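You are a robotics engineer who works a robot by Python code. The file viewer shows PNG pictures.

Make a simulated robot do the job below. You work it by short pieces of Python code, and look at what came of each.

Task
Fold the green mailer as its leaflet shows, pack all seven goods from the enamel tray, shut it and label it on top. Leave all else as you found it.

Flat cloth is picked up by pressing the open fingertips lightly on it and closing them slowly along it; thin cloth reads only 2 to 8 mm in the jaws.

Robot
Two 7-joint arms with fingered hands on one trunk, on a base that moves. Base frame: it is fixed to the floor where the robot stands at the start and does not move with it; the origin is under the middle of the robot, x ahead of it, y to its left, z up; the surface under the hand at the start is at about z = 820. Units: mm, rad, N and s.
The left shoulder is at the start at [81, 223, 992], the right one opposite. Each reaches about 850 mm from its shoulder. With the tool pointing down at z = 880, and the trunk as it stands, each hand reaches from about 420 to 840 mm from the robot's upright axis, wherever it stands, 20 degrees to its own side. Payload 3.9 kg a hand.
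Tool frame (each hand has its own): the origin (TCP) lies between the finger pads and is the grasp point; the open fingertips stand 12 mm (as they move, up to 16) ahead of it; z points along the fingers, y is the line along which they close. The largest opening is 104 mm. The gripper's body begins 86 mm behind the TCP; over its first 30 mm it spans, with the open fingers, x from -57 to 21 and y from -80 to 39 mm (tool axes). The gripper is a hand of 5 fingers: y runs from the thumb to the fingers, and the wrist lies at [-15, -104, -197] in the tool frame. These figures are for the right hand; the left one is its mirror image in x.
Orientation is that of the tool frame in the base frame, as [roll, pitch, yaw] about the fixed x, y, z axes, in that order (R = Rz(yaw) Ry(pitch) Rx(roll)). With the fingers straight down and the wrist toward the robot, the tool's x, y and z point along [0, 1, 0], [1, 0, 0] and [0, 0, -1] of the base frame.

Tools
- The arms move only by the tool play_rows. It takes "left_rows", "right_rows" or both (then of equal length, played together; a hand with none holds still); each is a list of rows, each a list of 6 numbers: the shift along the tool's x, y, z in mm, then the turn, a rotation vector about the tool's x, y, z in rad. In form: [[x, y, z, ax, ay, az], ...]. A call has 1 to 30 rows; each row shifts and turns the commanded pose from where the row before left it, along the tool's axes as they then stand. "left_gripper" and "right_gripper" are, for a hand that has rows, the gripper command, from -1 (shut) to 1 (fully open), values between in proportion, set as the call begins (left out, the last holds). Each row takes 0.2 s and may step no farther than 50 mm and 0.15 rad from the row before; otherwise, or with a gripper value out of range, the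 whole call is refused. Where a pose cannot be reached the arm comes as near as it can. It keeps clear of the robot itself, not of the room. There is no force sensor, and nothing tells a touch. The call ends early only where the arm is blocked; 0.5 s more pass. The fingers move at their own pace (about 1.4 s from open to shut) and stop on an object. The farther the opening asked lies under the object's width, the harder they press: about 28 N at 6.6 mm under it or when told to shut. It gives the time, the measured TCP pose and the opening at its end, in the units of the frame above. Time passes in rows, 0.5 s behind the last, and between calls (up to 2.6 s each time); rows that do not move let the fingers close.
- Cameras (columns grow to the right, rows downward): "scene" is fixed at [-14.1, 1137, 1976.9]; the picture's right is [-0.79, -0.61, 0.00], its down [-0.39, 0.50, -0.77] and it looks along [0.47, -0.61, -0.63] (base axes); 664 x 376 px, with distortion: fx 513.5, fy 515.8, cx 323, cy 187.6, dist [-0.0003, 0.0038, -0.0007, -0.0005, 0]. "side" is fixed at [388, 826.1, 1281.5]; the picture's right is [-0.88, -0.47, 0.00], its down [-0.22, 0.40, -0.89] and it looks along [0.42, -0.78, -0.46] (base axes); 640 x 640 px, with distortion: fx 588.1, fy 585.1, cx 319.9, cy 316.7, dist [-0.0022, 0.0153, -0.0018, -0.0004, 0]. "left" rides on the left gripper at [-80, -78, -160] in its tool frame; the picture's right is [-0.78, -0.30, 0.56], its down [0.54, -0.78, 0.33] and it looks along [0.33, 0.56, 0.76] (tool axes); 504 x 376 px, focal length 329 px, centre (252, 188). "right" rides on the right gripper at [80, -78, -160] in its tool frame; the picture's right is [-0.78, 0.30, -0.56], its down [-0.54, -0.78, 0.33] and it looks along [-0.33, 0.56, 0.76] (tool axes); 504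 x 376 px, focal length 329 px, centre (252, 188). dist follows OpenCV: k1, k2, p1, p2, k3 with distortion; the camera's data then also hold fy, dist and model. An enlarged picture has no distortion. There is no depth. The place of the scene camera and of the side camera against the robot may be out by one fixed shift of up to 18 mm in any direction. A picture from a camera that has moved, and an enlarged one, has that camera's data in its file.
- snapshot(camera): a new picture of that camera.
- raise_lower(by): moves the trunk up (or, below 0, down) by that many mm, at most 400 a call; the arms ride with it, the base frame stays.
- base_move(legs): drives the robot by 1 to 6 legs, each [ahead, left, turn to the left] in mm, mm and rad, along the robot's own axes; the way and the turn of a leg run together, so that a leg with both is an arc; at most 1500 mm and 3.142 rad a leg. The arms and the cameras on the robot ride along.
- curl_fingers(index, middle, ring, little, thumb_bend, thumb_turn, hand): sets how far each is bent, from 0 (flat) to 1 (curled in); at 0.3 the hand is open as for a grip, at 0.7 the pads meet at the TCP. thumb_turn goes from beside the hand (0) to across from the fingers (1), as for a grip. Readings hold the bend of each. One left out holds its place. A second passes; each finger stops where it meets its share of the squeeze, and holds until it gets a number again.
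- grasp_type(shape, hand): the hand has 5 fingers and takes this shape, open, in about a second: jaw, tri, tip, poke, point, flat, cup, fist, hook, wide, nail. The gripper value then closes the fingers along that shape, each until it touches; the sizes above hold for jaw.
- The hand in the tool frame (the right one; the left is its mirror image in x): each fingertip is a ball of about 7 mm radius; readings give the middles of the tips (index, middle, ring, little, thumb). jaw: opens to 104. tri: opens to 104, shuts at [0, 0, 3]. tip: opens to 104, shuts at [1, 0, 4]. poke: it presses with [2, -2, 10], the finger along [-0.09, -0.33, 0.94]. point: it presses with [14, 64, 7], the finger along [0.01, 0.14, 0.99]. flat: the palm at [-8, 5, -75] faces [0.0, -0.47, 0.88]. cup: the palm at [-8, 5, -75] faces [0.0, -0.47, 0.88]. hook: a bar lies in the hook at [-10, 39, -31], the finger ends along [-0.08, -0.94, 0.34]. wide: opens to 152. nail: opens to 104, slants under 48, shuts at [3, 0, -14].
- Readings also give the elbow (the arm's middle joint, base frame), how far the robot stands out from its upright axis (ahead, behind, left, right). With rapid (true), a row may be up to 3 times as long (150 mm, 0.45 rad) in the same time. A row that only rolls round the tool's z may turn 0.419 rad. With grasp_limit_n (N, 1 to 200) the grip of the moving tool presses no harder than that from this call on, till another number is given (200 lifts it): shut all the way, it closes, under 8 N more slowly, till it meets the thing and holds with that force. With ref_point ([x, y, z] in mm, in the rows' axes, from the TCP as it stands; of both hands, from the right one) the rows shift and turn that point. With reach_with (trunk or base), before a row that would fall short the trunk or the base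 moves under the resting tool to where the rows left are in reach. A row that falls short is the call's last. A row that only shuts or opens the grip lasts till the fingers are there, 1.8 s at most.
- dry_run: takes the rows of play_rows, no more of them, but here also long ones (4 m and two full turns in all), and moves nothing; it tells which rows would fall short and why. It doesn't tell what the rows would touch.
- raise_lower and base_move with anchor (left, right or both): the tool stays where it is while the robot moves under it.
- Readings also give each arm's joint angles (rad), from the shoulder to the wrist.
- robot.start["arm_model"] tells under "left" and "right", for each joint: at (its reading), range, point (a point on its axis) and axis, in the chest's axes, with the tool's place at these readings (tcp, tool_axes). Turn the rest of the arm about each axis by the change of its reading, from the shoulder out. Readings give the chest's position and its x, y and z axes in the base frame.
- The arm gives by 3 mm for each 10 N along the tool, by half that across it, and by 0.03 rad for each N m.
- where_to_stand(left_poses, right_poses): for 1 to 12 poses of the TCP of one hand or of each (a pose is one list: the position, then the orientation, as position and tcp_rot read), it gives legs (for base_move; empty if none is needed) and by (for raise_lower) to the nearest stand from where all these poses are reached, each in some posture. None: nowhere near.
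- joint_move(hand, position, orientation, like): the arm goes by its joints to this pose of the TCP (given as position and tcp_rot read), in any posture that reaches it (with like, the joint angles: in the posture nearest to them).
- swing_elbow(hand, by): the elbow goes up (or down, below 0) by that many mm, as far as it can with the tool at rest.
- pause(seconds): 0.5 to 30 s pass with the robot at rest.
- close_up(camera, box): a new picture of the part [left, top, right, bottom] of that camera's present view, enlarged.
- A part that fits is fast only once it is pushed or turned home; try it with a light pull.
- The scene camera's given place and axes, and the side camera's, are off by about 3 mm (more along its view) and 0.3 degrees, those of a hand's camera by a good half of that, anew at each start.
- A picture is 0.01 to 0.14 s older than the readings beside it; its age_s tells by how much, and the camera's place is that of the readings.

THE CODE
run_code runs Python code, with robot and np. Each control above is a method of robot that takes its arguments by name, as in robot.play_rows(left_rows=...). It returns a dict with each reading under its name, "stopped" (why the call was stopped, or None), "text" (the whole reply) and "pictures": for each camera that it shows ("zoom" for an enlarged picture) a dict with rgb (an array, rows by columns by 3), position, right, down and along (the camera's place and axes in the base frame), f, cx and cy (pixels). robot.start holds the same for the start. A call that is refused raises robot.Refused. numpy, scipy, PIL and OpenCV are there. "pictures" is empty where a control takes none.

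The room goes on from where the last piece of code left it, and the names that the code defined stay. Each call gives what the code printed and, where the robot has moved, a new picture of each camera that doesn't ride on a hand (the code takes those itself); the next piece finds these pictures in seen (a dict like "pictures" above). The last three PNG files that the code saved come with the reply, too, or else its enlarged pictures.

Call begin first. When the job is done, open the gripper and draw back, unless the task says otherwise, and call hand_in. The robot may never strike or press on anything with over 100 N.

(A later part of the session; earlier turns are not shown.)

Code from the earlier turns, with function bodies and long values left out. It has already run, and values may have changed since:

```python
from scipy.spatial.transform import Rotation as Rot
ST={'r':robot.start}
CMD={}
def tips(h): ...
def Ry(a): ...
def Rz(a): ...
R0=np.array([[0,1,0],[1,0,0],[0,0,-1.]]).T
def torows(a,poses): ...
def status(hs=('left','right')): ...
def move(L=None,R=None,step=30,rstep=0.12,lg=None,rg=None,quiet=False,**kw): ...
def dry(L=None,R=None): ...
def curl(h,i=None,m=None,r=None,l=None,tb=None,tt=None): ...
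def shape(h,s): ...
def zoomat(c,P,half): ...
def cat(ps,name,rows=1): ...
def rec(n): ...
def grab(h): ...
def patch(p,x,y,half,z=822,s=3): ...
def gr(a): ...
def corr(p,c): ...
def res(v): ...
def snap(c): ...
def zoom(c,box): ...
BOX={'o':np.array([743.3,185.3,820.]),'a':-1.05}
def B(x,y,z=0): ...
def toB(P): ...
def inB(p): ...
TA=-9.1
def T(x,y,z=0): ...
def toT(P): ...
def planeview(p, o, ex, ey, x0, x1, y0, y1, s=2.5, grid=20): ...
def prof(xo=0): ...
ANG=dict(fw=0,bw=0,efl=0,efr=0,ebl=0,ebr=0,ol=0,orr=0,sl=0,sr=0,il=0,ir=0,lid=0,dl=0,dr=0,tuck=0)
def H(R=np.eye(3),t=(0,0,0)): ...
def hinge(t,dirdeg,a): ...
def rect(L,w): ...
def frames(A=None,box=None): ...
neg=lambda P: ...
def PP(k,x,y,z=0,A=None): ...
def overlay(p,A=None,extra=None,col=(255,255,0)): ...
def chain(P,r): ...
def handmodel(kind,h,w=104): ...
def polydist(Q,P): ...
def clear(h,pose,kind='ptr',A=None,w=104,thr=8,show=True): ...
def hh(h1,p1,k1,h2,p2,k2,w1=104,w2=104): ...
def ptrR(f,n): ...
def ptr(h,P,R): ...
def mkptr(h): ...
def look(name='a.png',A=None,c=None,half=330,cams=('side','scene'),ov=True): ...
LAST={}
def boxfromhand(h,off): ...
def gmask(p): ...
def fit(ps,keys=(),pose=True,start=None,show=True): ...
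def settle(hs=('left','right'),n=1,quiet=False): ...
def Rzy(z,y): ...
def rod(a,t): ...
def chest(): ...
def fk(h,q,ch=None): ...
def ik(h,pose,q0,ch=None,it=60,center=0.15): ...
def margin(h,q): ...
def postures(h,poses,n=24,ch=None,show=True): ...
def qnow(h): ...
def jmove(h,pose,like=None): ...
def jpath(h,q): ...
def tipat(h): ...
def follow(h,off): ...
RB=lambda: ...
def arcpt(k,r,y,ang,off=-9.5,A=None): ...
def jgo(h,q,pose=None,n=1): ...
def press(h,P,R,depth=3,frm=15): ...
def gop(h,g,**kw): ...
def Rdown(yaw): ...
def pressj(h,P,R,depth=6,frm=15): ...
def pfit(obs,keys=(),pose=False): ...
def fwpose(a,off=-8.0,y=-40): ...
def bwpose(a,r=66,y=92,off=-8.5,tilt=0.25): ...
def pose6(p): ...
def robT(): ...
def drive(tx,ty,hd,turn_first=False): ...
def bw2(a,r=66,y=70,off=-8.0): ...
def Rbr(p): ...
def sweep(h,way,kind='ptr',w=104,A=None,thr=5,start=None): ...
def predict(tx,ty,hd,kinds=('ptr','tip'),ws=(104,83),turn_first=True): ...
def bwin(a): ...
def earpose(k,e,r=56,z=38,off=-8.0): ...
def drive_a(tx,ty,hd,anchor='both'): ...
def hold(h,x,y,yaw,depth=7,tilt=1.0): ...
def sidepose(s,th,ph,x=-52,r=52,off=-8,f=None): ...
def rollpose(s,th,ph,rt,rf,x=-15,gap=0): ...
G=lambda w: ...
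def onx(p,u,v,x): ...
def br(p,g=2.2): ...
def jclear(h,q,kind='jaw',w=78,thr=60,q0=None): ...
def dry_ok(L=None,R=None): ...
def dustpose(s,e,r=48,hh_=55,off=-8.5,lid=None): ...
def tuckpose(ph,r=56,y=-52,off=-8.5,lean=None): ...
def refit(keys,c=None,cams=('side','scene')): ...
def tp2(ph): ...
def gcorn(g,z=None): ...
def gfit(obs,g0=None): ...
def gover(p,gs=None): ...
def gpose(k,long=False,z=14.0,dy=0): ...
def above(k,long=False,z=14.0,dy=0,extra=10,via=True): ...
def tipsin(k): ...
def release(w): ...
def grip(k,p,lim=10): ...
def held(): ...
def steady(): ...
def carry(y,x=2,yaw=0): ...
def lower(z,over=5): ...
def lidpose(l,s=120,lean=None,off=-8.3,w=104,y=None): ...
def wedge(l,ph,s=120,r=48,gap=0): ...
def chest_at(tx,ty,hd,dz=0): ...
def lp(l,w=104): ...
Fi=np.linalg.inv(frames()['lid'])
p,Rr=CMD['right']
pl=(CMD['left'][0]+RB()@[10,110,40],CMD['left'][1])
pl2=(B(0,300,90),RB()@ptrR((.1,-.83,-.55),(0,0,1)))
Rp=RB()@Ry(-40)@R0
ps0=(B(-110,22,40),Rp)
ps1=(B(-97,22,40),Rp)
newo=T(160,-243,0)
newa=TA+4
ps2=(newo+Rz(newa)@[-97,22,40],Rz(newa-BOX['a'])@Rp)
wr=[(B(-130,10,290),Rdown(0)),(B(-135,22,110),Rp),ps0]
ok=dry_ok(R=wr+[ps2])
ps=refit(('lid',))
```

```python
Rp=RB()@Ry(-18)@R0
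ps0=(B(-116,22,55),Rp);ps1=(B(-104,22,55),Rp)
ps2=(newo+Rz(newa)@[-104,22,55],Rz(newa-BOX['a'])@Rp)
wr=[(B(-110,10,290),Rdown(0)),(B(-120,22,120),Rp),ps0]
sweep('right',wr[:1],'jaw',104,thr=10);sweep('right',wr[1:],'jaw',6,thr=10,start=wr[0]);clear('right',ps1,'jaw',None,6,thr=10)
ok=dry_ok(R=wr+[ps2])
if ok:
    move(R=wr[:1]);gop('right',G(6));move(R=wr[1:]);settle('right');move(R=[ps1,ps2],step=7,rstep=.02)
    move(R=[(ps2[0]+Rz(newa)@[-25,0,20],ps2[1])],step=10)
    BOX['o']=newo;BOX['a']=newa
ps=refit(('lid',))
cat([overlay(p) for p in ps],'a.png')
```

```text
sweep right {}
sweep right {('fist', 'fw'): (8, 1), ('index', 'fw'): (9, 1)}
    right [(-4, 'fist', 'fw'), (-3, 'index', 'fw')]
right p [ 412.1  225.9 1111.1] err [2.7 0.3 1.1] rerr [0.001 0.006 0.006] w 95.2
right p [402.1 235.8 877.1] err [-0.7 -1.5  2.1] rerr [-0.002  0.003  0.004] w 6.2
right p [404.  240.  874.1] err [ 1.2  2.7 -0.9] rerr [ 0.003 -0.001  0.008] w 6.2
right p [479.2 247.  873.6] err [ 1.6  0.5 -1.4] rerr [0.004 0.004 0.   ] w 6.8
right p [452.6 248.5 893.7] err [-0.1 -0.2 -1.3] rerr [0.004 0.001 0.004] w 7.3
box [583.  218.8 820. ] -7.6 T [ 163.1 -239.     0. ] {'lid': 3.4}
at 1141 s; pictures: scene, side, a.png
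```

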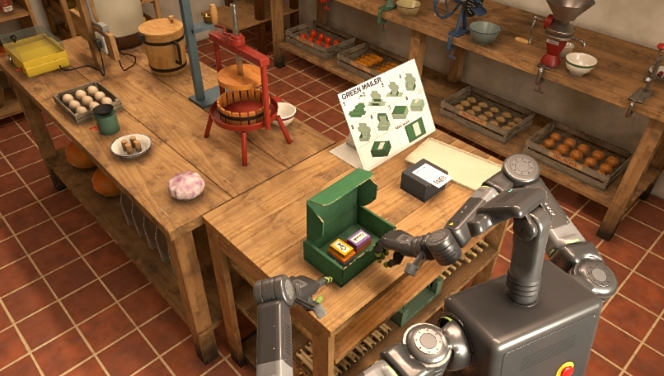

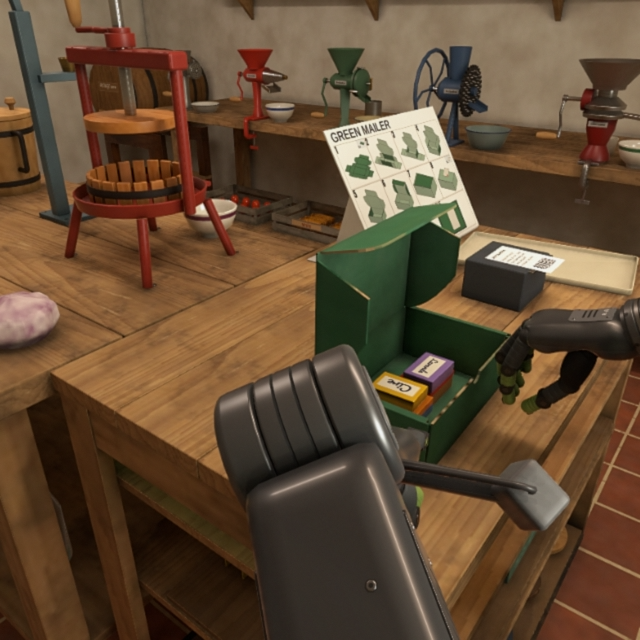

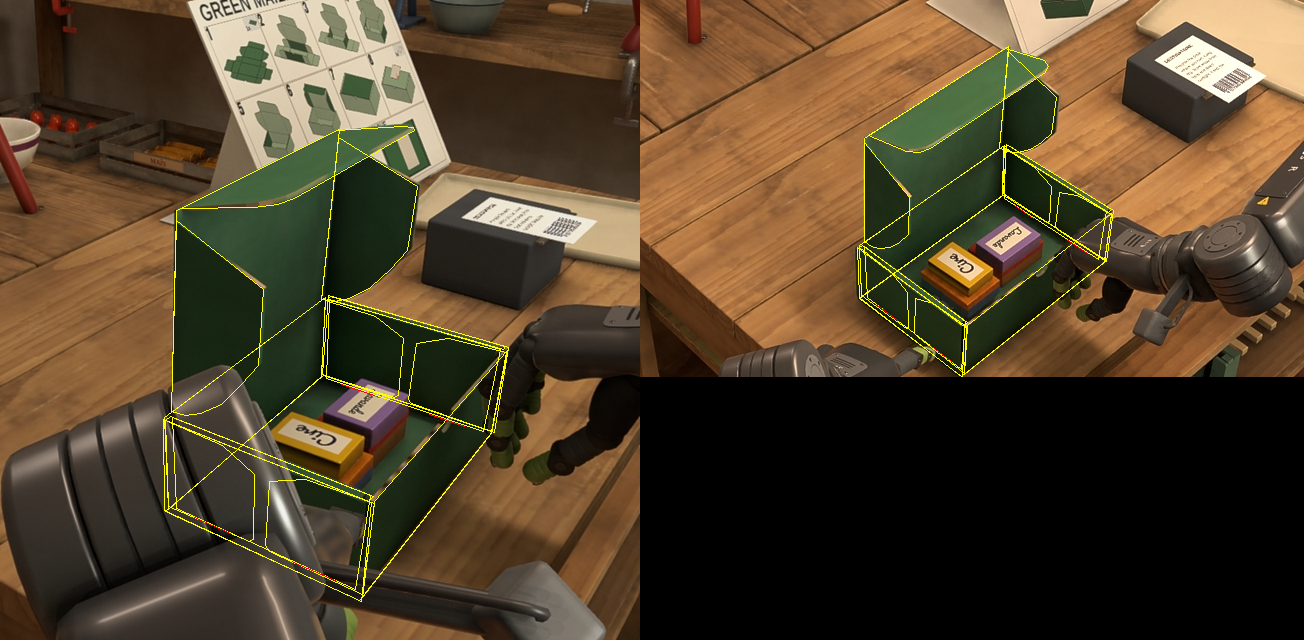

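```python
YH=50
def lp(l,w=104): return lidpose(l,s=np.interp(l,[3,20,35],[138,132,122]),lean=np.interp(l,[-6,20,58,92],[-4,3,18,15]),w=w)
p0=lidpose(-3,s=138,lean=-4)
wr=[(B(-130,10,180),Rdown(0)),(B(-110,30,300),p0[1]),(p0[0]+[0,0,85],p0[1]),p0]
Rf=RB()@ptrR((.15,-.85,-.5),(0,0,1));pf=ptr('left',B(-87.5,62,42),Rf)
wl=[(pf[0]+RB()@[-22,90,15],Rf),(pf[0]+RB()@[-12,0,0],Rf)]
sweep('right',wr,'jaw',104,thr=8);sweep('left',wl+[pf],'ptr',thr=6)
seq=[lp(l) for l in (3,10,18,25,33,42,50,58)]
print([hh('left',pf,'ptr','right',p_,'jaw',104,104) for p_ in seq])
ok=dry_ok(R=wr+seq+[wedge(58,108)[0],wedge(69,108)[0],lp(92)]) and dry_ok(L=wl+[pf]);print(ok)
if ok:
    move(R=wr[:1]);move(R=wr[1:3],rg=1);settle('right');move(R=wr[3:],step=15)
    move(L=wl);settle('left');move(L=[pf],step=4);print(toB(tips('left')[0]).round(1))
    move(R=seq[:4],step=10)
    ANG['lid']=25
look('a.png',c=B(20,0,100),half=170,cams=('side','scene'))
cat([overlay(snap('right')),overlay(snap('left'))],'b.png')
```

```text
sweep right {('thumb', 'tuck'): (5, 3)}
sweep left {('index', 'fw'): (1, 2), ('index', 'efl'): (4, 2), ('index', 'ol'): (4, 2)}
[148, 140, 130, 118, 102, 88, 76, 66]
right hand would fall short: row 3, 4 (row 3: the arm would meet the robot's body; short by 43.0 mm and 0.0 rad; another posture of the arm reaches the last pose; with reach_with the robot looks for a place from which the rows are in reach)
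right fingertips at the last pose, as now bent (base frame): [[501.0, 287.0, 892.0], [500.0, 270.0, 892.0], [497.0, 255.0, 896.0], [494.0, 239.0, 908.0], [480.0, 284.0, 887.0]]

False
at 1141 s; pictures: scene, side, a.png, b.png
```

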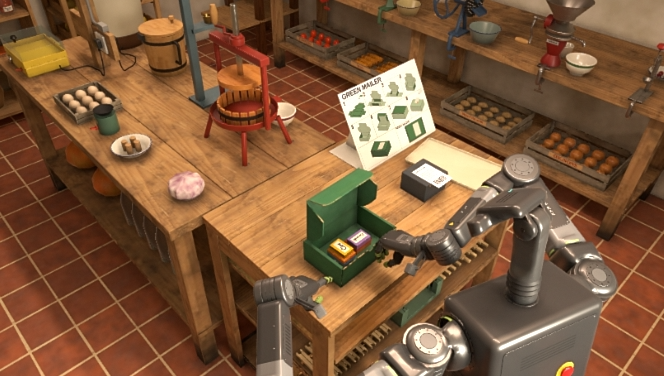

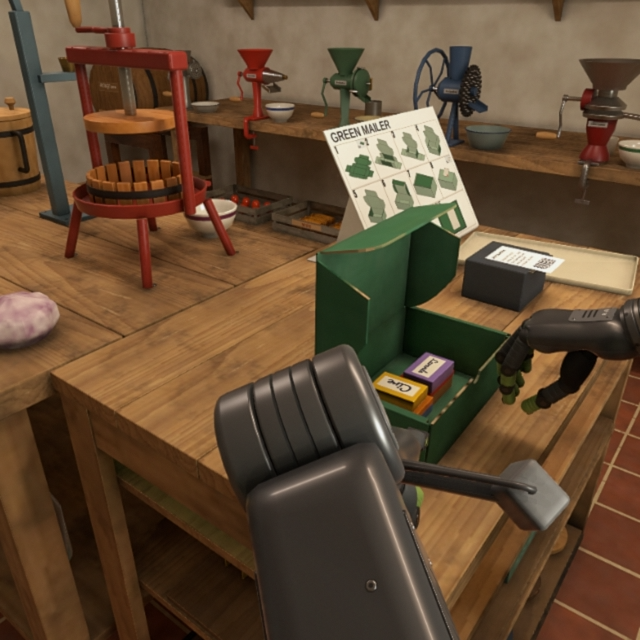

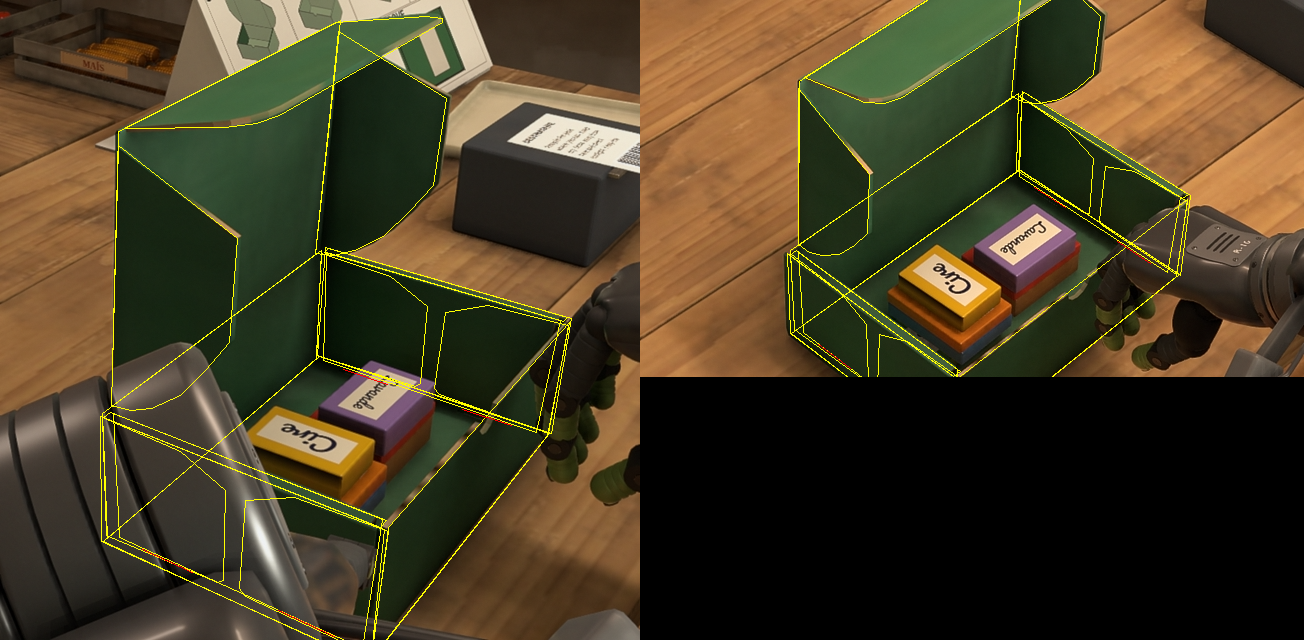

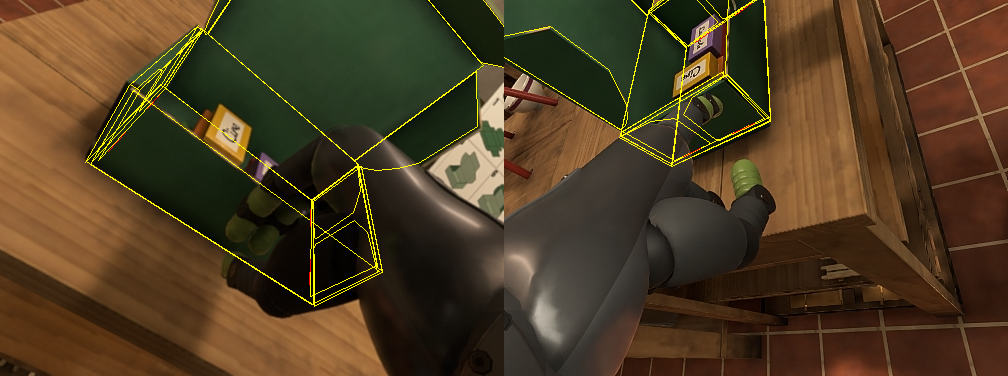

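```python
for YH in (30,20,10):
    p0=lidpose(-3,s=138,lean=-2)
    wr=[(B(-130,0,180),Rdown(0)),(B(-110,YH,275),p0[1]),(p0[0]+[0,0,55],p0[1]),p0]
    seq=[lp(l) for l in (3,10,18,25,33,42,50,58)]
    ok=dry_ok(R=wr+seq+[wedge(58,108)[0],wedge(69,108)[0],lp(92)]);print(YH,ok)
    if ok: break
sweep('right',wr,'jaw',104,thr=8);print(dry_ok(L=wl+[pf]))
```

```text
right hand would fall short: row 3 (row 3: the arm would meet the robot's body; short by 5.0 mm and 0.0 rad; another posture of the arm reaches the last pose; with reach_with the robot looks for a place from which the rows are in reach)
right fingertips at the last pose, as now bent (base frame): [[499.0, 267.0, 892.0], [498.0, 250.0, 892.0], [495.0, 235.0, 896.0], [491.0, 219.0, 908.0], [478.0, 264.0, 887.0]]

30 False
20 True
sweep right {('thumb', 'tuck'): (4, 3)}
True
at 1141 s; pictures: scene, side
```

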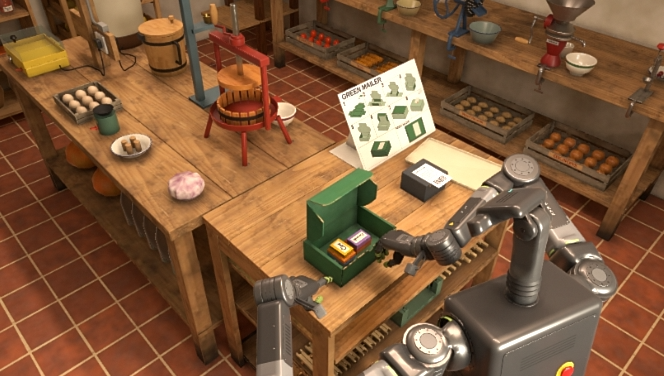

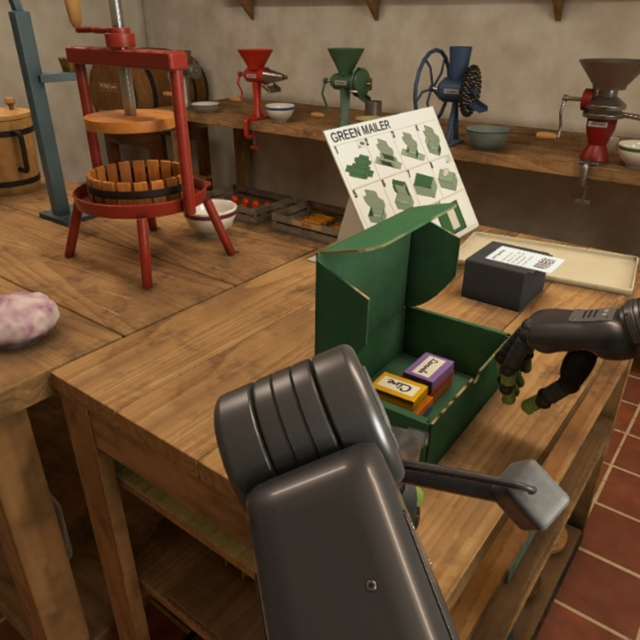

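```python
move(R=wr[:1]);move(R=wr[1:3],rg=1);settle('right');move(R=wr[3:],step=15)
move(L=wl);settle('left');move(L=[pf],step=4);print(toB(tips('left')[0]).round(1))
move(R=seq[:4],step=10)
ANG['lid']=25
look('a.png',c=B(20,0,100),half=170,cams=('side','scene'))
cat([overlay(snap('right')),overlay(snap('left'))],'b.png')
```

```text
right p [ 454.6  235.9 1000.3] err [ 0.5 -0.   0.3] rerr [ 0.006 -0.     0.001] w 7.3
right p [ 626.5  232.2 1094.4] err [ 2.  -1.3 -1.6] rerr [0.002 0.007 0.006] w 96.8
right p [ 624.3  234.2 1095.6] err [-0.2  0.7 -0.4] rerr [ 0.002 -0.008 -0.007] w 96.8
right p [ 625.2  234.1 1042.1] err [0.7 0.6 1.1] rerr [ 0.002 -0.008 -0.007] w 96.8
left p [500.8 386.2 824.9] err [ 0.3 -0.2 -0.3] rerr [-0.002  0.003  0.   ] w 51.0
left p [501.3 386.9 826.2] err [0.8 0.5 1. ] rerr [-0.004  0.001  0.   ] w 51.0
left p [513.4 386.3 826.3] err [1.  1.5 1.1] rerr [-0.004  0.001  0.   ] w 51.0
[-86.7  63.8  43.5]
right p [ 560.7  246.1 1019.5] err [-1.4  4.3  1.4] rerr [ 0.005 -0.005 -0.007] w 98.3
at 1153 s; pictures: scene, side, a.png, b.png
```

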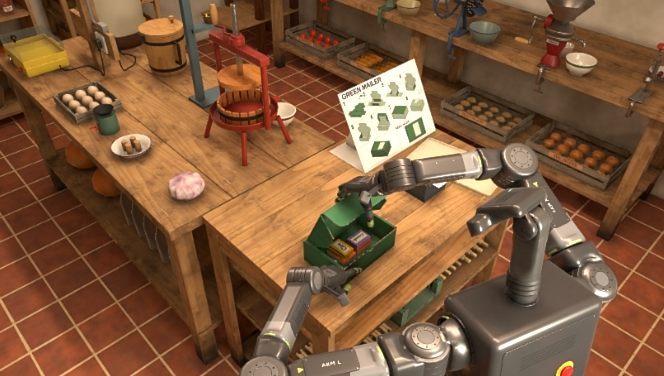

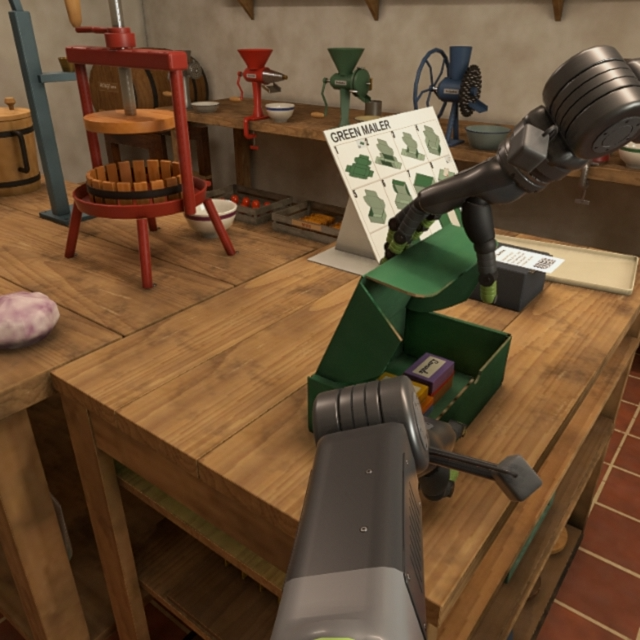

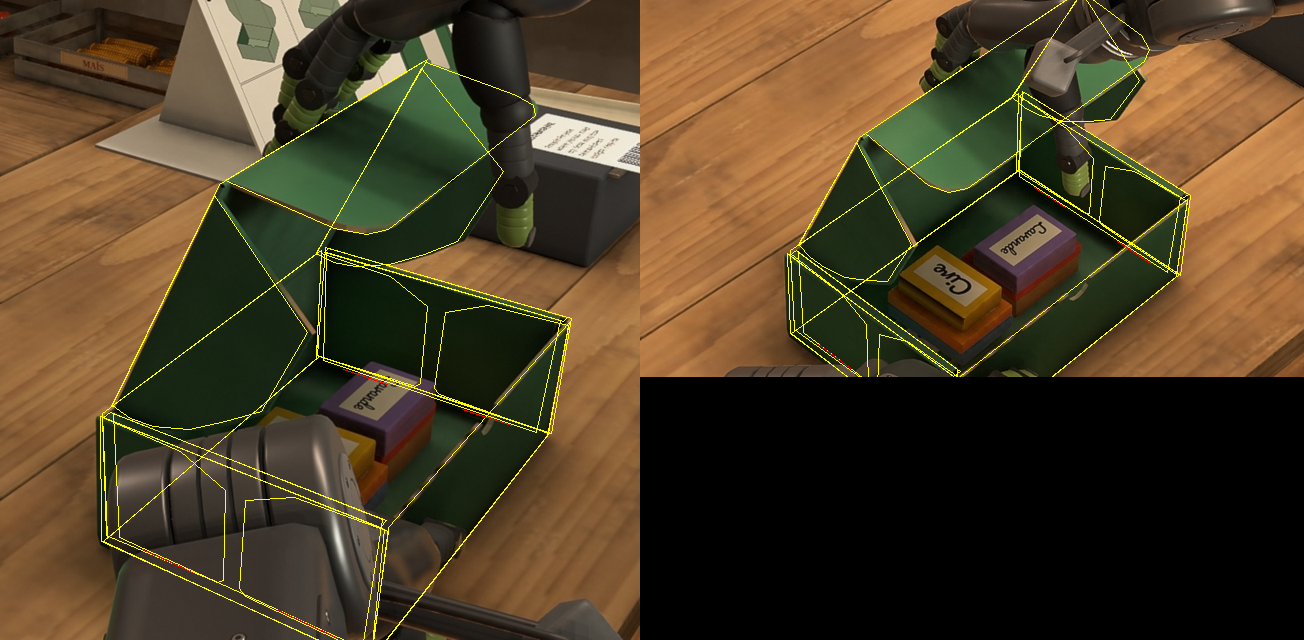

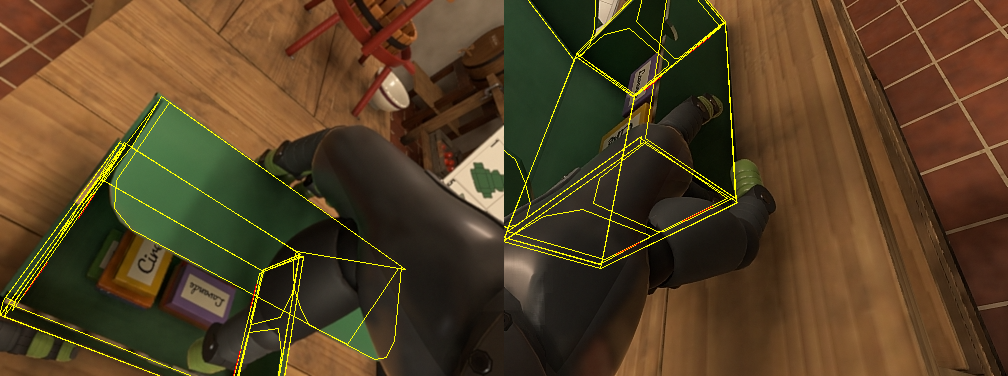

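```python
move(R=[lp(l) for l in (30,35,40,45)],step=8)
ANG['lid']=45
look('a.png',c=B(20,0,90),half=150,cams=('side','scene'))
cat([br(zoomat('scene',B(40,105,80),50)),br(zoomat('scene',B(40,-105,80),50))],'b.png')
```

```text
right p [529.9 247.7 983.6] err [1.  1.5 0.6] rerr [ 0.004 -0.012 -0.008] w 95.0
at 1157 s; pictures: scene, side, a.png, b.png
```

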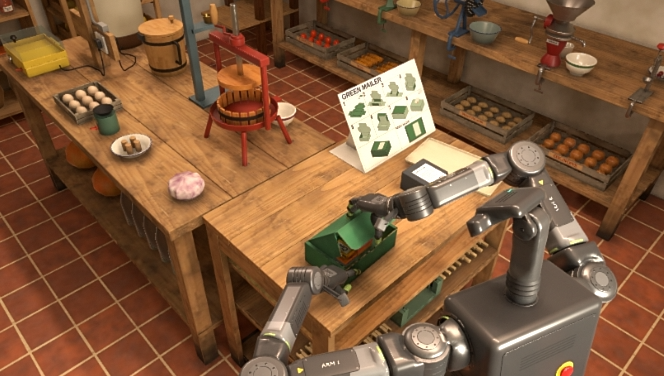

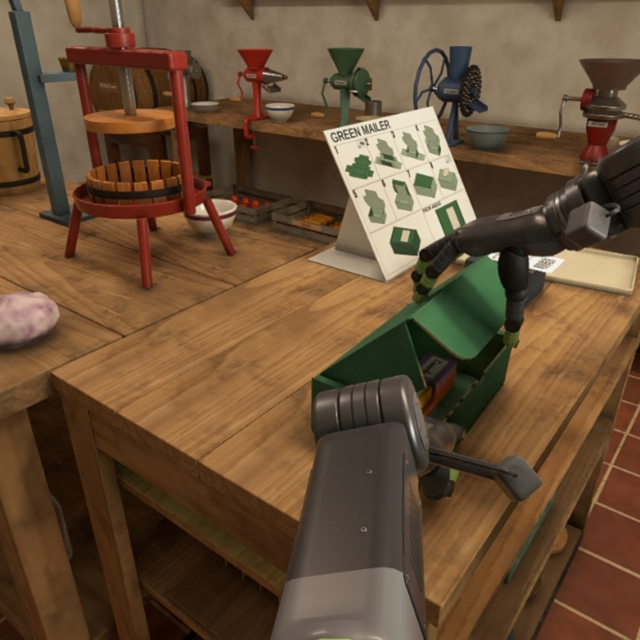

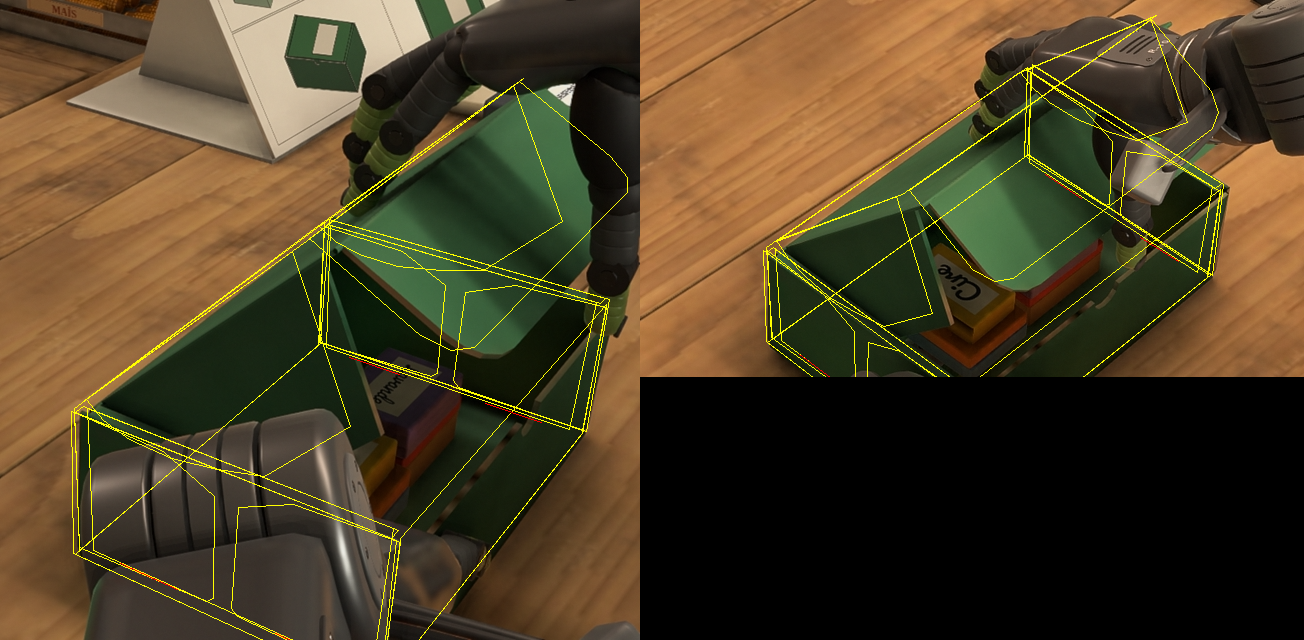

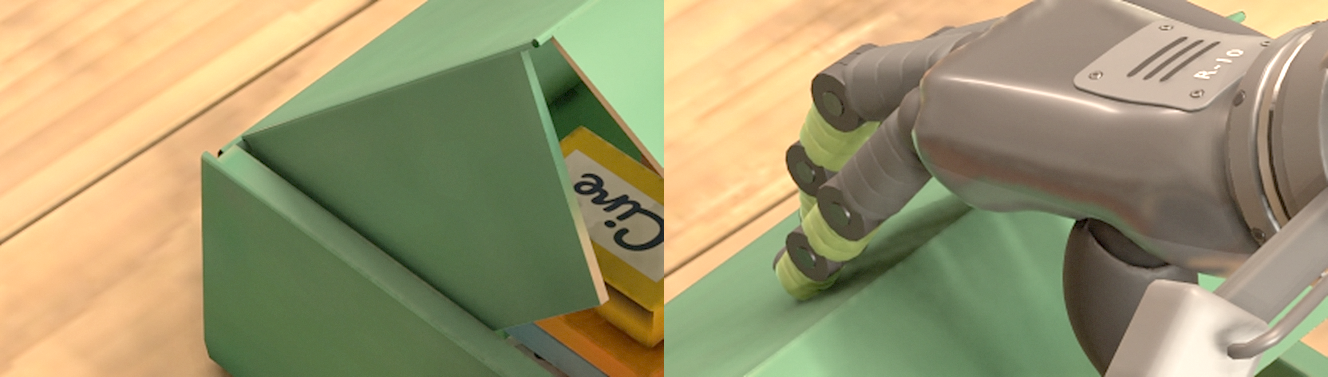

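```python
sd,sc=LAST['side'],LAST['scene']
pfit([(sd,'dl',(68,-118),(381,437)),(sc,'dl',(68,-118),(952-640,326)),(sd,'lid',(149.5,107),(333,252)),(sc,'lid',(149.5,107),(923-640,208)),(sd,'lid',(0,107),(102,406)),(sc,'lid',(0,107),(787-640,248)),
 (sd,'tuck',(67,96),(494,357)),(sc,'tuck',(67,96),(1018-640,290)),(sd,'orr',(78,-78),(608,300)),(sc,'orr',(78,-78),(1226-640,187)),(sc,'ol',(78,-78),(768-640,254)),(sc,'ol',(0,-78),(768-640,340))],keys=('bw','lid','tuck'),pose=True)
l=snap('left');r=snap('right')
cat([overlay(sd),overlay(sc)],'a.png');cat([br(l),br(r)],'b.png')
Fi=np.linalg.inv(frames()['lid']);print([(Fi@np.r_[t,1])[:3].round(1).tolist() for t in tips('right')])
```

```text
box [581.9 217.4 820. ] -6.9 T [ 162.2 -240.5    0. ] {'bw': 94.7, 'lid': 39.8, 'tuck': 70.0} res [-2.1  1.9 -2.4 -0.7  1.6  3.5 -1.4 -0.8  3.1  1.8  2.3  1.8 -2.3 -2.  -0.7 -0.1  1.9 -2.4 -0.1 -4.4 -0.9 -1.8  2.   2.9]
[[118.8, 28.3, -12.3], [115.5, 11.4, -17.3], [118.6, -5.3, -21.3], [136.1, -20.7, -27.9], [178.1, 24.6, 81.6]]
at 1159 s; pictures: a.png, b.png
```

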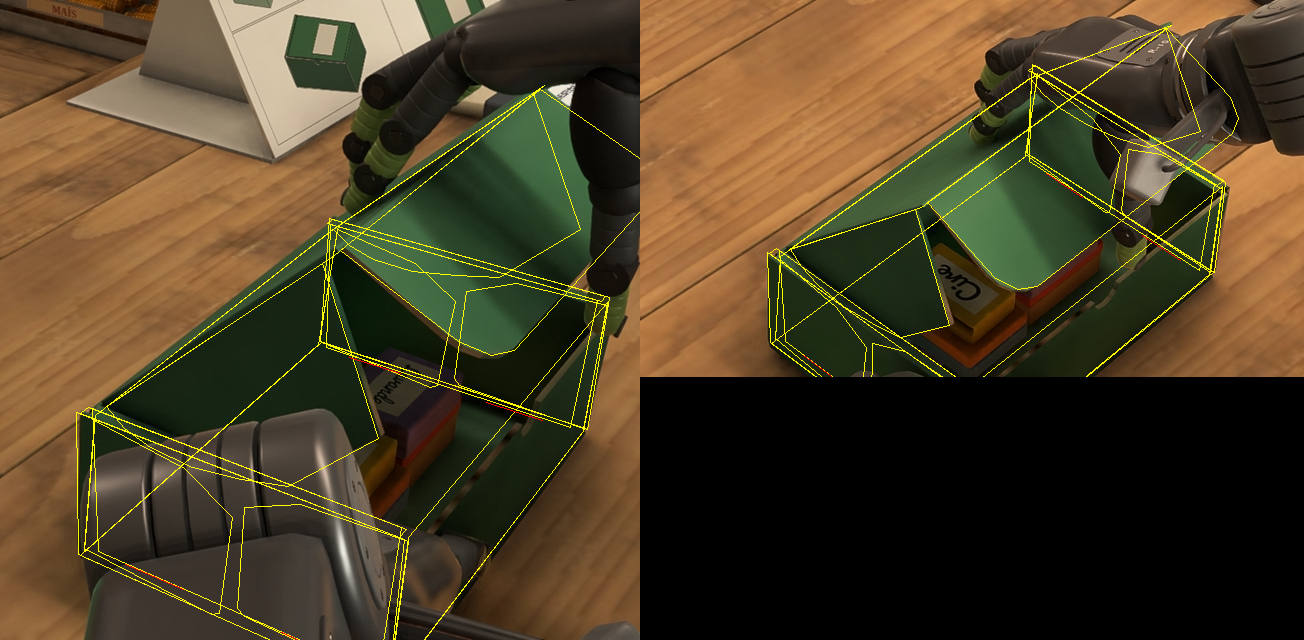

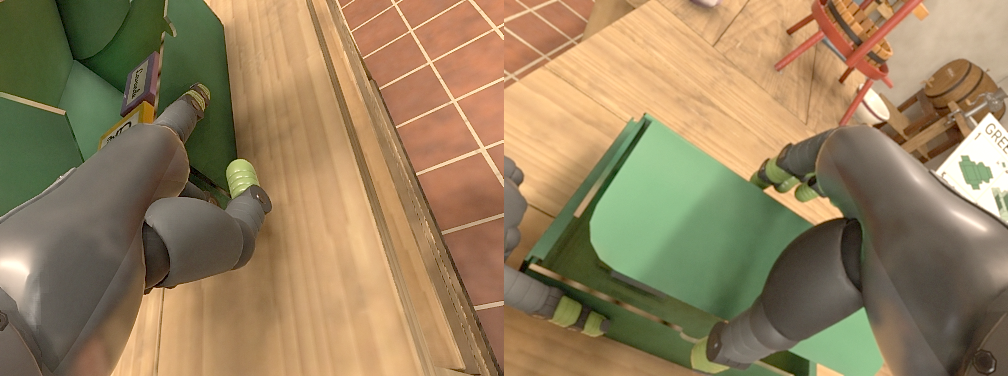

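```python
print(np.array(ST['r']['right_fingertips']).round(1).tolist())
ANG['bw']=88.5
move(R=[lp(l) for l in (50,55)],step=6)
ANG.update(bw=93,lid=52)
Rb=RB()@ptrR((-.17,-.74,-.65),(0,0,1));pb=ptr('left',B(88.5,25,40),Rb)
wl=[(pf[0]+RB()@[-15,0,0],Rf),(pf[0]+RB()@[-20,120,30],Rf),(B(40,300,70),RB()@ptrR((0,-.8,-.6),(0,0,1))),(pb[0]+RB()@[18,130,35],Rb),(pb[0]+RB()@[10,0,0],Rb)]
sweep('left',wl+[pb],'ptr',A=dict(bw=88.5,lid=55),thr=8)
ok=dry_ok(L=wl+[pb])
if ok:
    move(L=wl[:1],step=8,quiet=True);move(L=wl[1:],step=25);settle('left');move(L=[pb],step=4);print(toB(tips('left')[0]).round(1))
look('a.png',c=B(0,0,90),half=150,cams=('side','scene'))
cat([overlay(snap('right')),overlay(snap('left'))],'b.png')
```

```text
[[5.5, 51.6, 4.3], [-11.2, 58.0, 4.5], [-27.9, 60.1, -0.3], [-43.3, 57.0, -18.7], [-0.4, -59.3, 1.8]]
right p [514.1 246.4 964.6] err [0.9 0.5 0.6] rerr [ 0.001 -0.006 -0.008] w 95.0
sweep left {('index', 'fw'): (7, 0), ('index', 'bw'): (2, 5)}
left p [724.7 317.9 842. ] err [-2.4 -0.4  1.3] rerr [ 0.002  0.002 -0.002] w 50.6
left p [729.6 318.3 839.7] err [ 2.5  0.  -1. ] rerr [ 0.001 -0.    -0.002] w 50.6
left p [718.3 321.  839.5] err [ 1.1  1.5 -1.2] rerr [ 0.001 -0.    -0.002] w 50.6
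[87.9 27.2 37.6]
at 1175 s; pictures: scene, side, a.png, b.png
```

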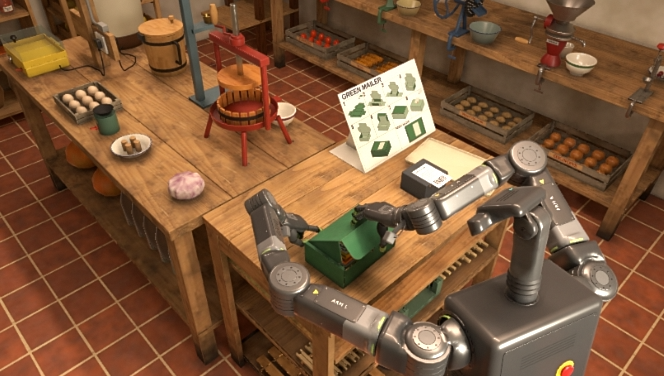

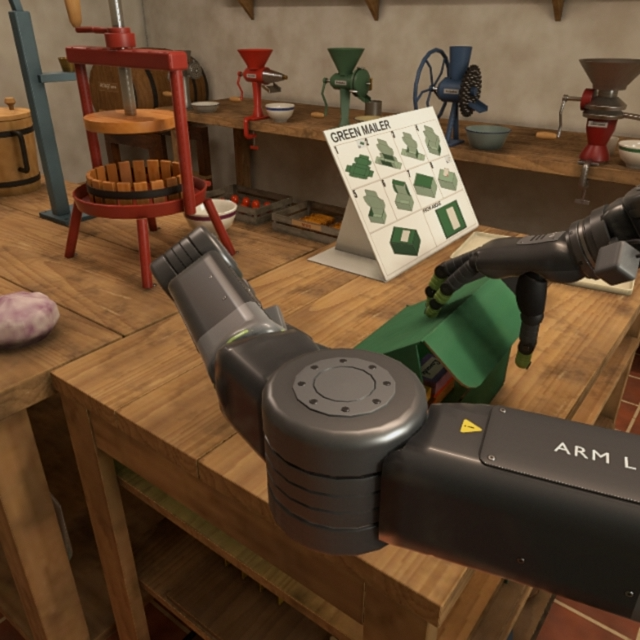

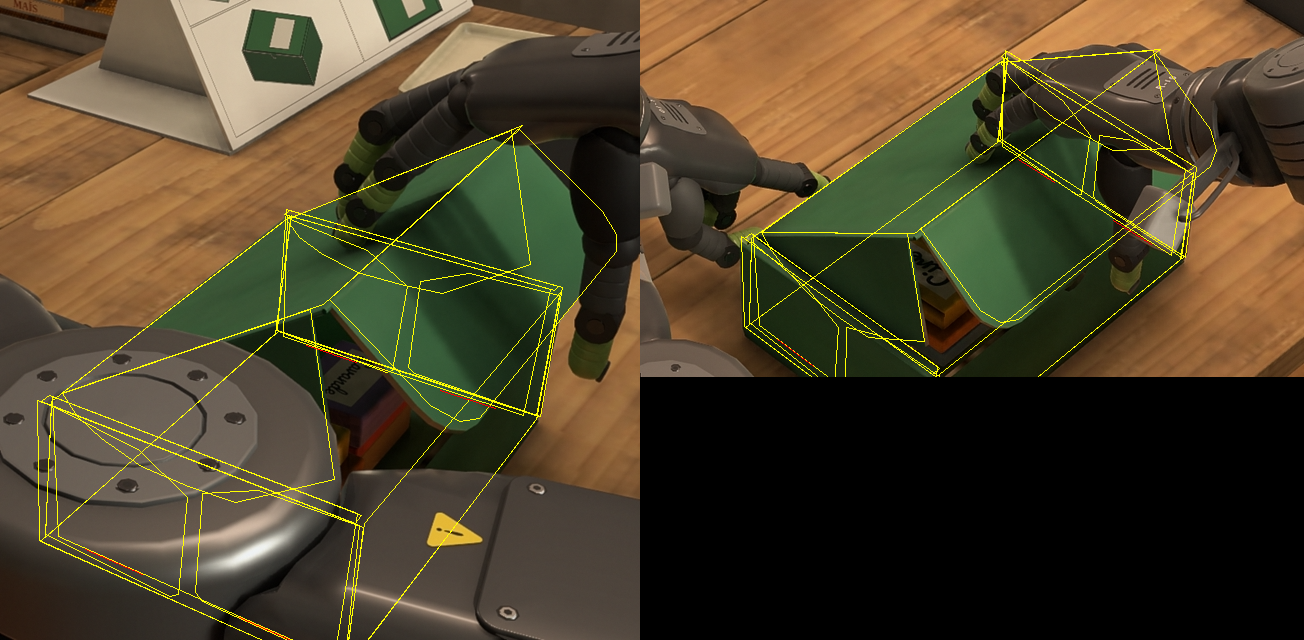

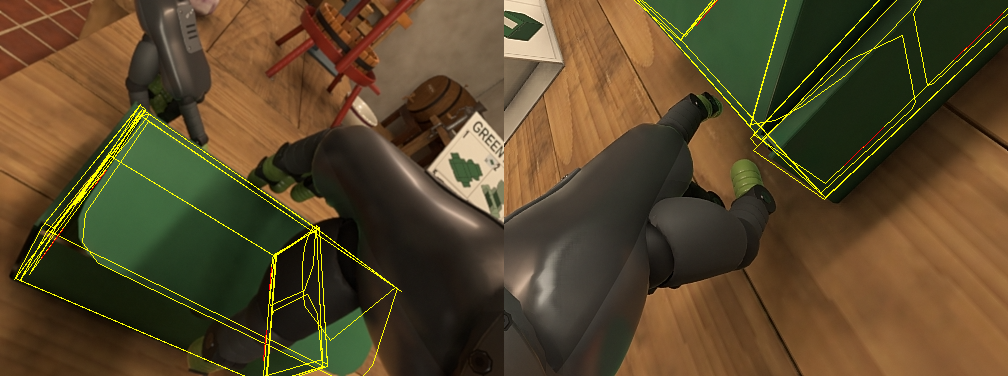

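```python
ANG.update(bw=89,lid=55)
pA,wA=CMD['right'],104
pB,wB,_=wedge(55,70,s=121,r=50,gap=6)
Pf=PP('lid',121,YH,-8.3)
from scipy.spatial.transform import Slerp
sl=Slerp([0,1],Rot.from_matrix([pA[1],pB[1]]))
for t in (0.33,0.66,1):
    w=wA+(wB-wA)*t;R=sl(t).as_matrix()
    move(R=[(Pf-R@[0,w/2+7,3.3],R)],rg=G(w),step=3,quiet=True)
    print(round(w),ST['r']['right_gripper_width'],toB(tips('right')).round(1)[[0,1,4]].tolist())
for a_ in ((55,82,121,50),(55,94,121,49)):
    p,w,A=wedge(*a_);move(R=[p],rg=G(w),step=3,rstep=.04,quiet=True)
    print(round(w),ST['r']['right_gripper_width'],toB(tips('right')).round(1)[[0,1,4]].tolist())
look('a.png',A=A,c=B(0,0,90),half=150,cams=('side','scene'))
cat([overlay(snap('right'),A),overlay(snap('left'),A)],'b.png')
```

```text
91 91.3 [[-14.6, 27.6, 155.3], [-14.4, 10.6, 155.9], [-110.7, 21.0, 133.1]]
78 84.6 [[-10.4, 28.4, 155.7], [-11.6, 12.9, 157.5], [-101.1, 23.3, 143.1]]
64 72.6 [[-7.6, 27.3, 157.1], [-8.0, 9.8, 157.9], [-89.6, 23.9, 152.3]]
58 46.8 [[-18.5, 27.8, 155.3], [-19.3, 10.1, 155.0], [-78.2, 22.2, 138.8]]
53 51.5 [[-14.5, 29.4, 157.1], [-15.1, 12.3, 156.2], [-75.6, 23.1, 131.8]]
at 1184 s; pictures: scene, side, a.png, b.png
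```

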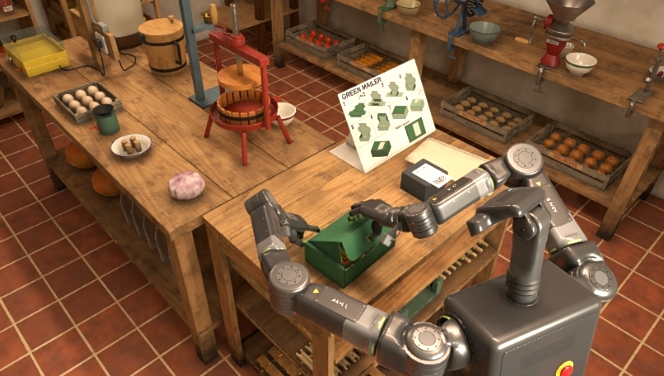

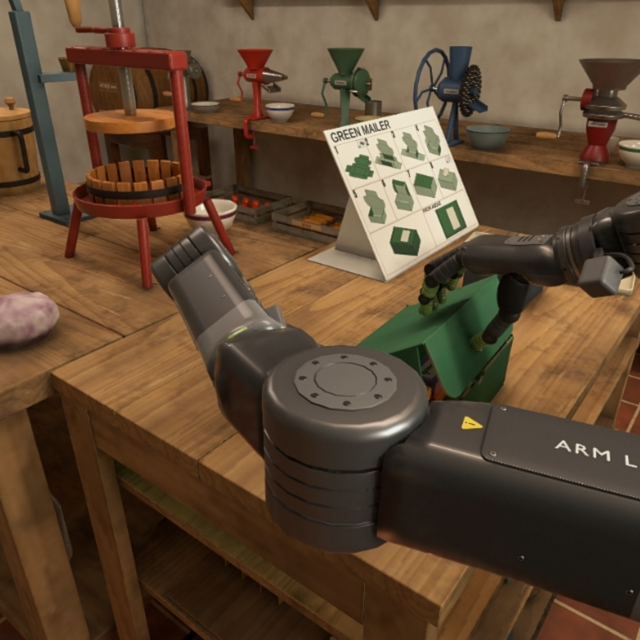

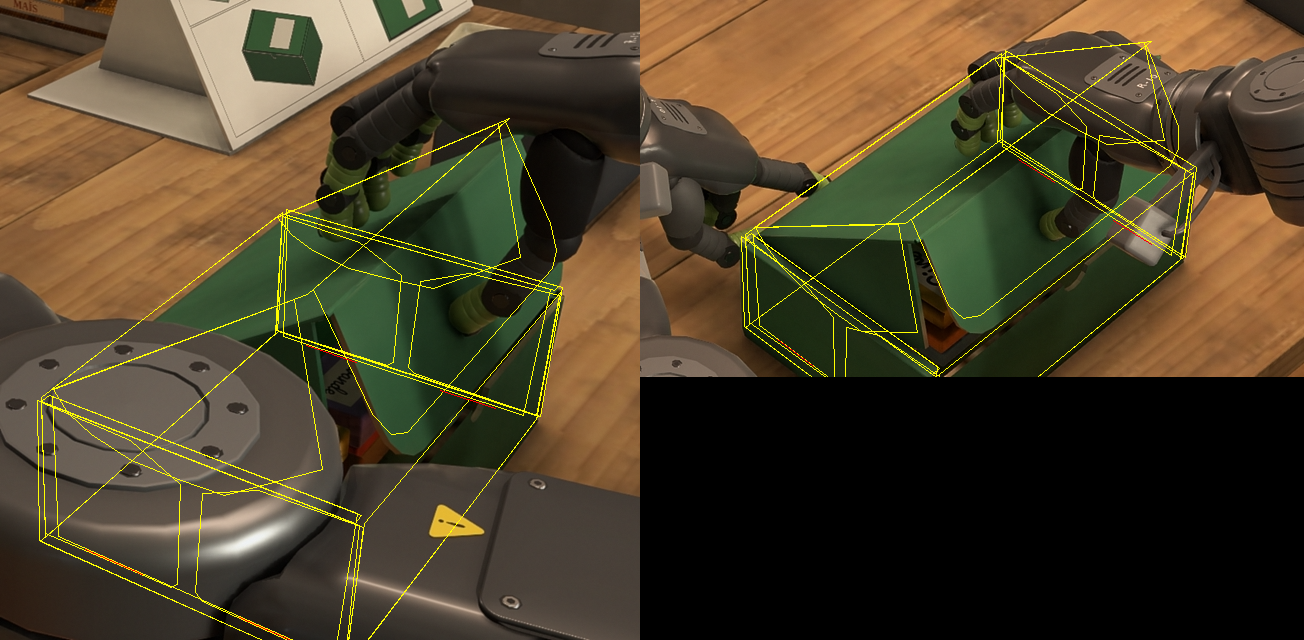

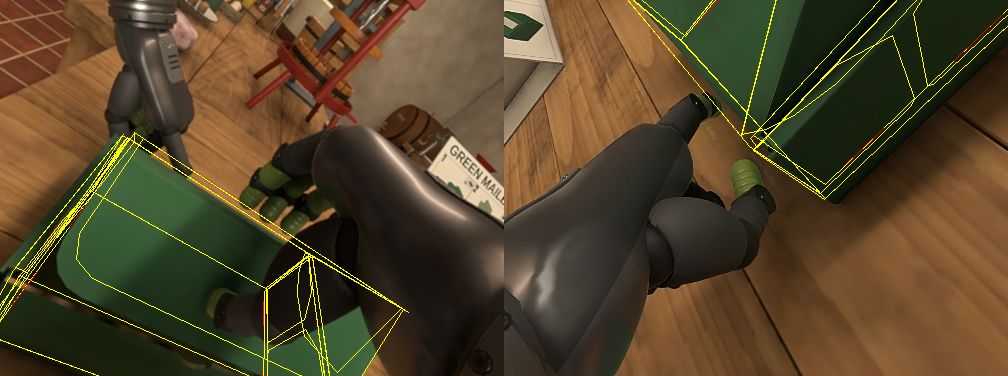

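```python
sc=zoomat('scene',B(-20,90,80),85);rr=zoom('right',[0,130,330,376]);sd=zoomat('side',B(-50,40,100),90)
cat([br(sd),br(sc),br(rr)],'a.png')
```

```text
at 1184 s; pictures: a.png
```

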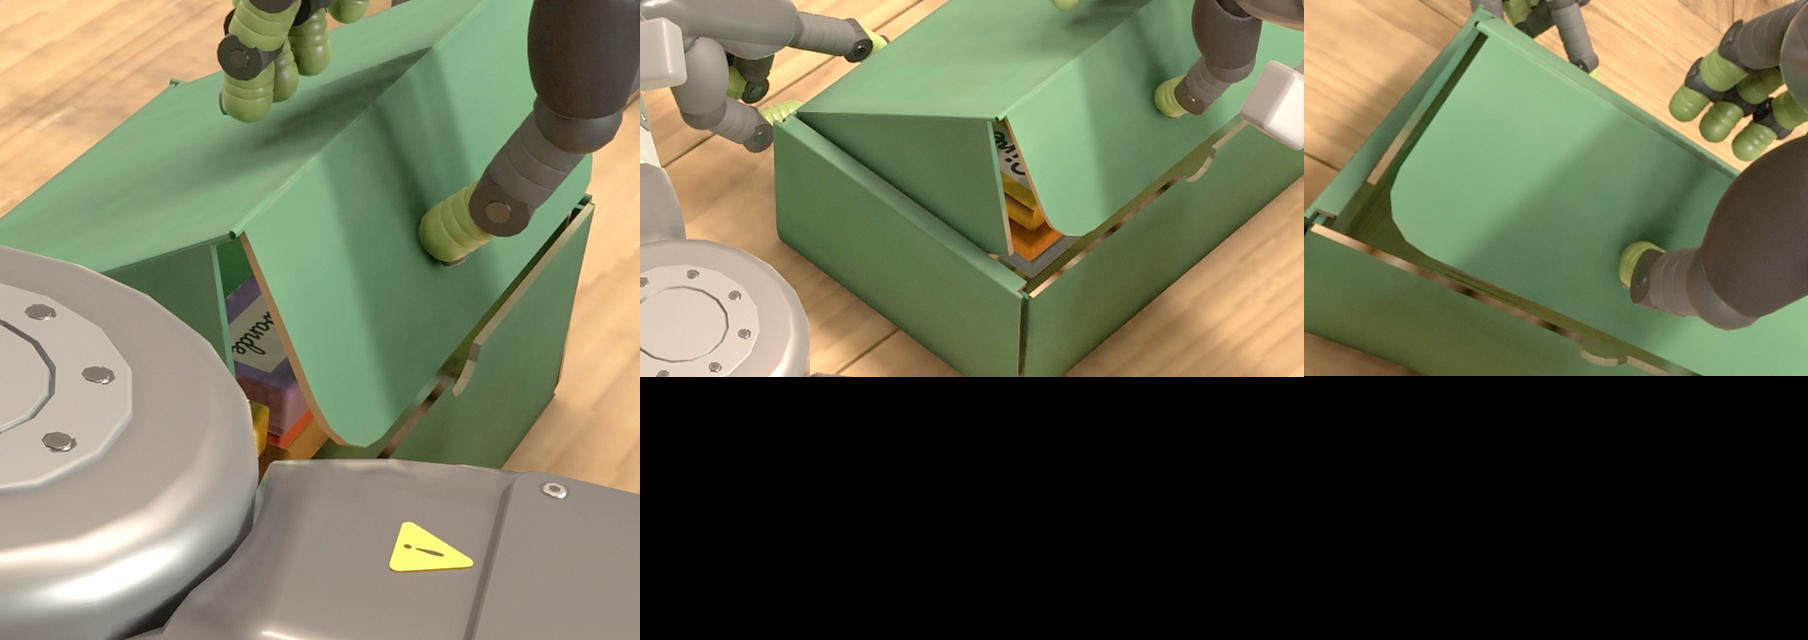

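```python
obs=[(sd,'lid',(149.5,107),(232,235)),(sc,'lid',(149.5,107),(998-640,120)),(rr,'lid',(149.5,107),(1478-1304,11)),(sc,'lid',(0,107),(799-640,113)),
(sd,'tuck',(72,85),(372,445)),(sc,'tuck',(72,85),(1083-640,235)),(rr,'tuck',(72,85),(1432-1304,260)),(rr,'tuck',(55,102),(1391-1304,215)),(sd,'tuck',[(72,-85),(72,85)],(480,325)),
(sc,'ol',(78,-78),(777-640,122)),(sc,'ol',(0,-78),(779-640,238)),(sc,'ol',(78,78),(1021-640,297)),(sd,'orr',(78,-78),(590,197)),(sd,'orr',(78,78),(174,80)),
(sc,'fw',[(77,-114),(77,114)],(1090-640,252)),(sd,'fw',[(77,-114),(77,114)],(540,262)),(rr,'fw',[(77,-114),(77,114)],(1400-1304,260))]
pfit(obs,keys=('bw','lid','tuck','fw'),pose=True)
print('tuck tip',toB(PP('tuck',72,0)).round(1),'wall top',toB(PP('fw',77,0)).round(1),'hinge',toB(PP('lid',0,0)).round(1),'crease',toB(PP('tuck',0,0)).round(1))
Fi=np.linalg.inv(frames()['tuck']);print((Fi@np.r_[tips('right')[4],1])[:3].round(1))
Fi=np.linalg.inv(frames()['lid']);print([(Fi@np.r_[t,1])[:3].round(1).tolist() for t in tips('right')[:3]])
print(toB(tips('left')[0]).round(1))
cat([overlay(sd),overlay(sc),overlay(rr)],'a.png')
```

```text
box [579.7 220.7 820. ] -6.2 T [ 159.6 -237.7    0. ] {'bw': 90.9, 'lid': 55.7, 'tuck': 93.5, 'fw': 89.1} res [  4.3   2.4   0.    0.7   4.1  17.5  -3.1  -0.5   7.3   3.    6.1   0.6 -12.2  -5.4   6.3 -28.9  -0.4  -1.3  -0.5   0.3  -1.7   4.8   0.7   2.9  -2.3  -4.3
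  -1.8   3.8  -0.8  -1.8]
tuck tip [-85.   -0.   98.2] wall top [-78.2   0.   78. ] hinge [75.7 -0.  78.5] crease [-49.2  -0.  160.7]
[36.9 21.1 -6.1]
[[116.2, 26.6, -17.6], [116.4, 9.5, -16.5], [121.7, -7.2, -18.3]]
[90.7 23.1 37.9]
at 1184 s; pictures: a.png
```

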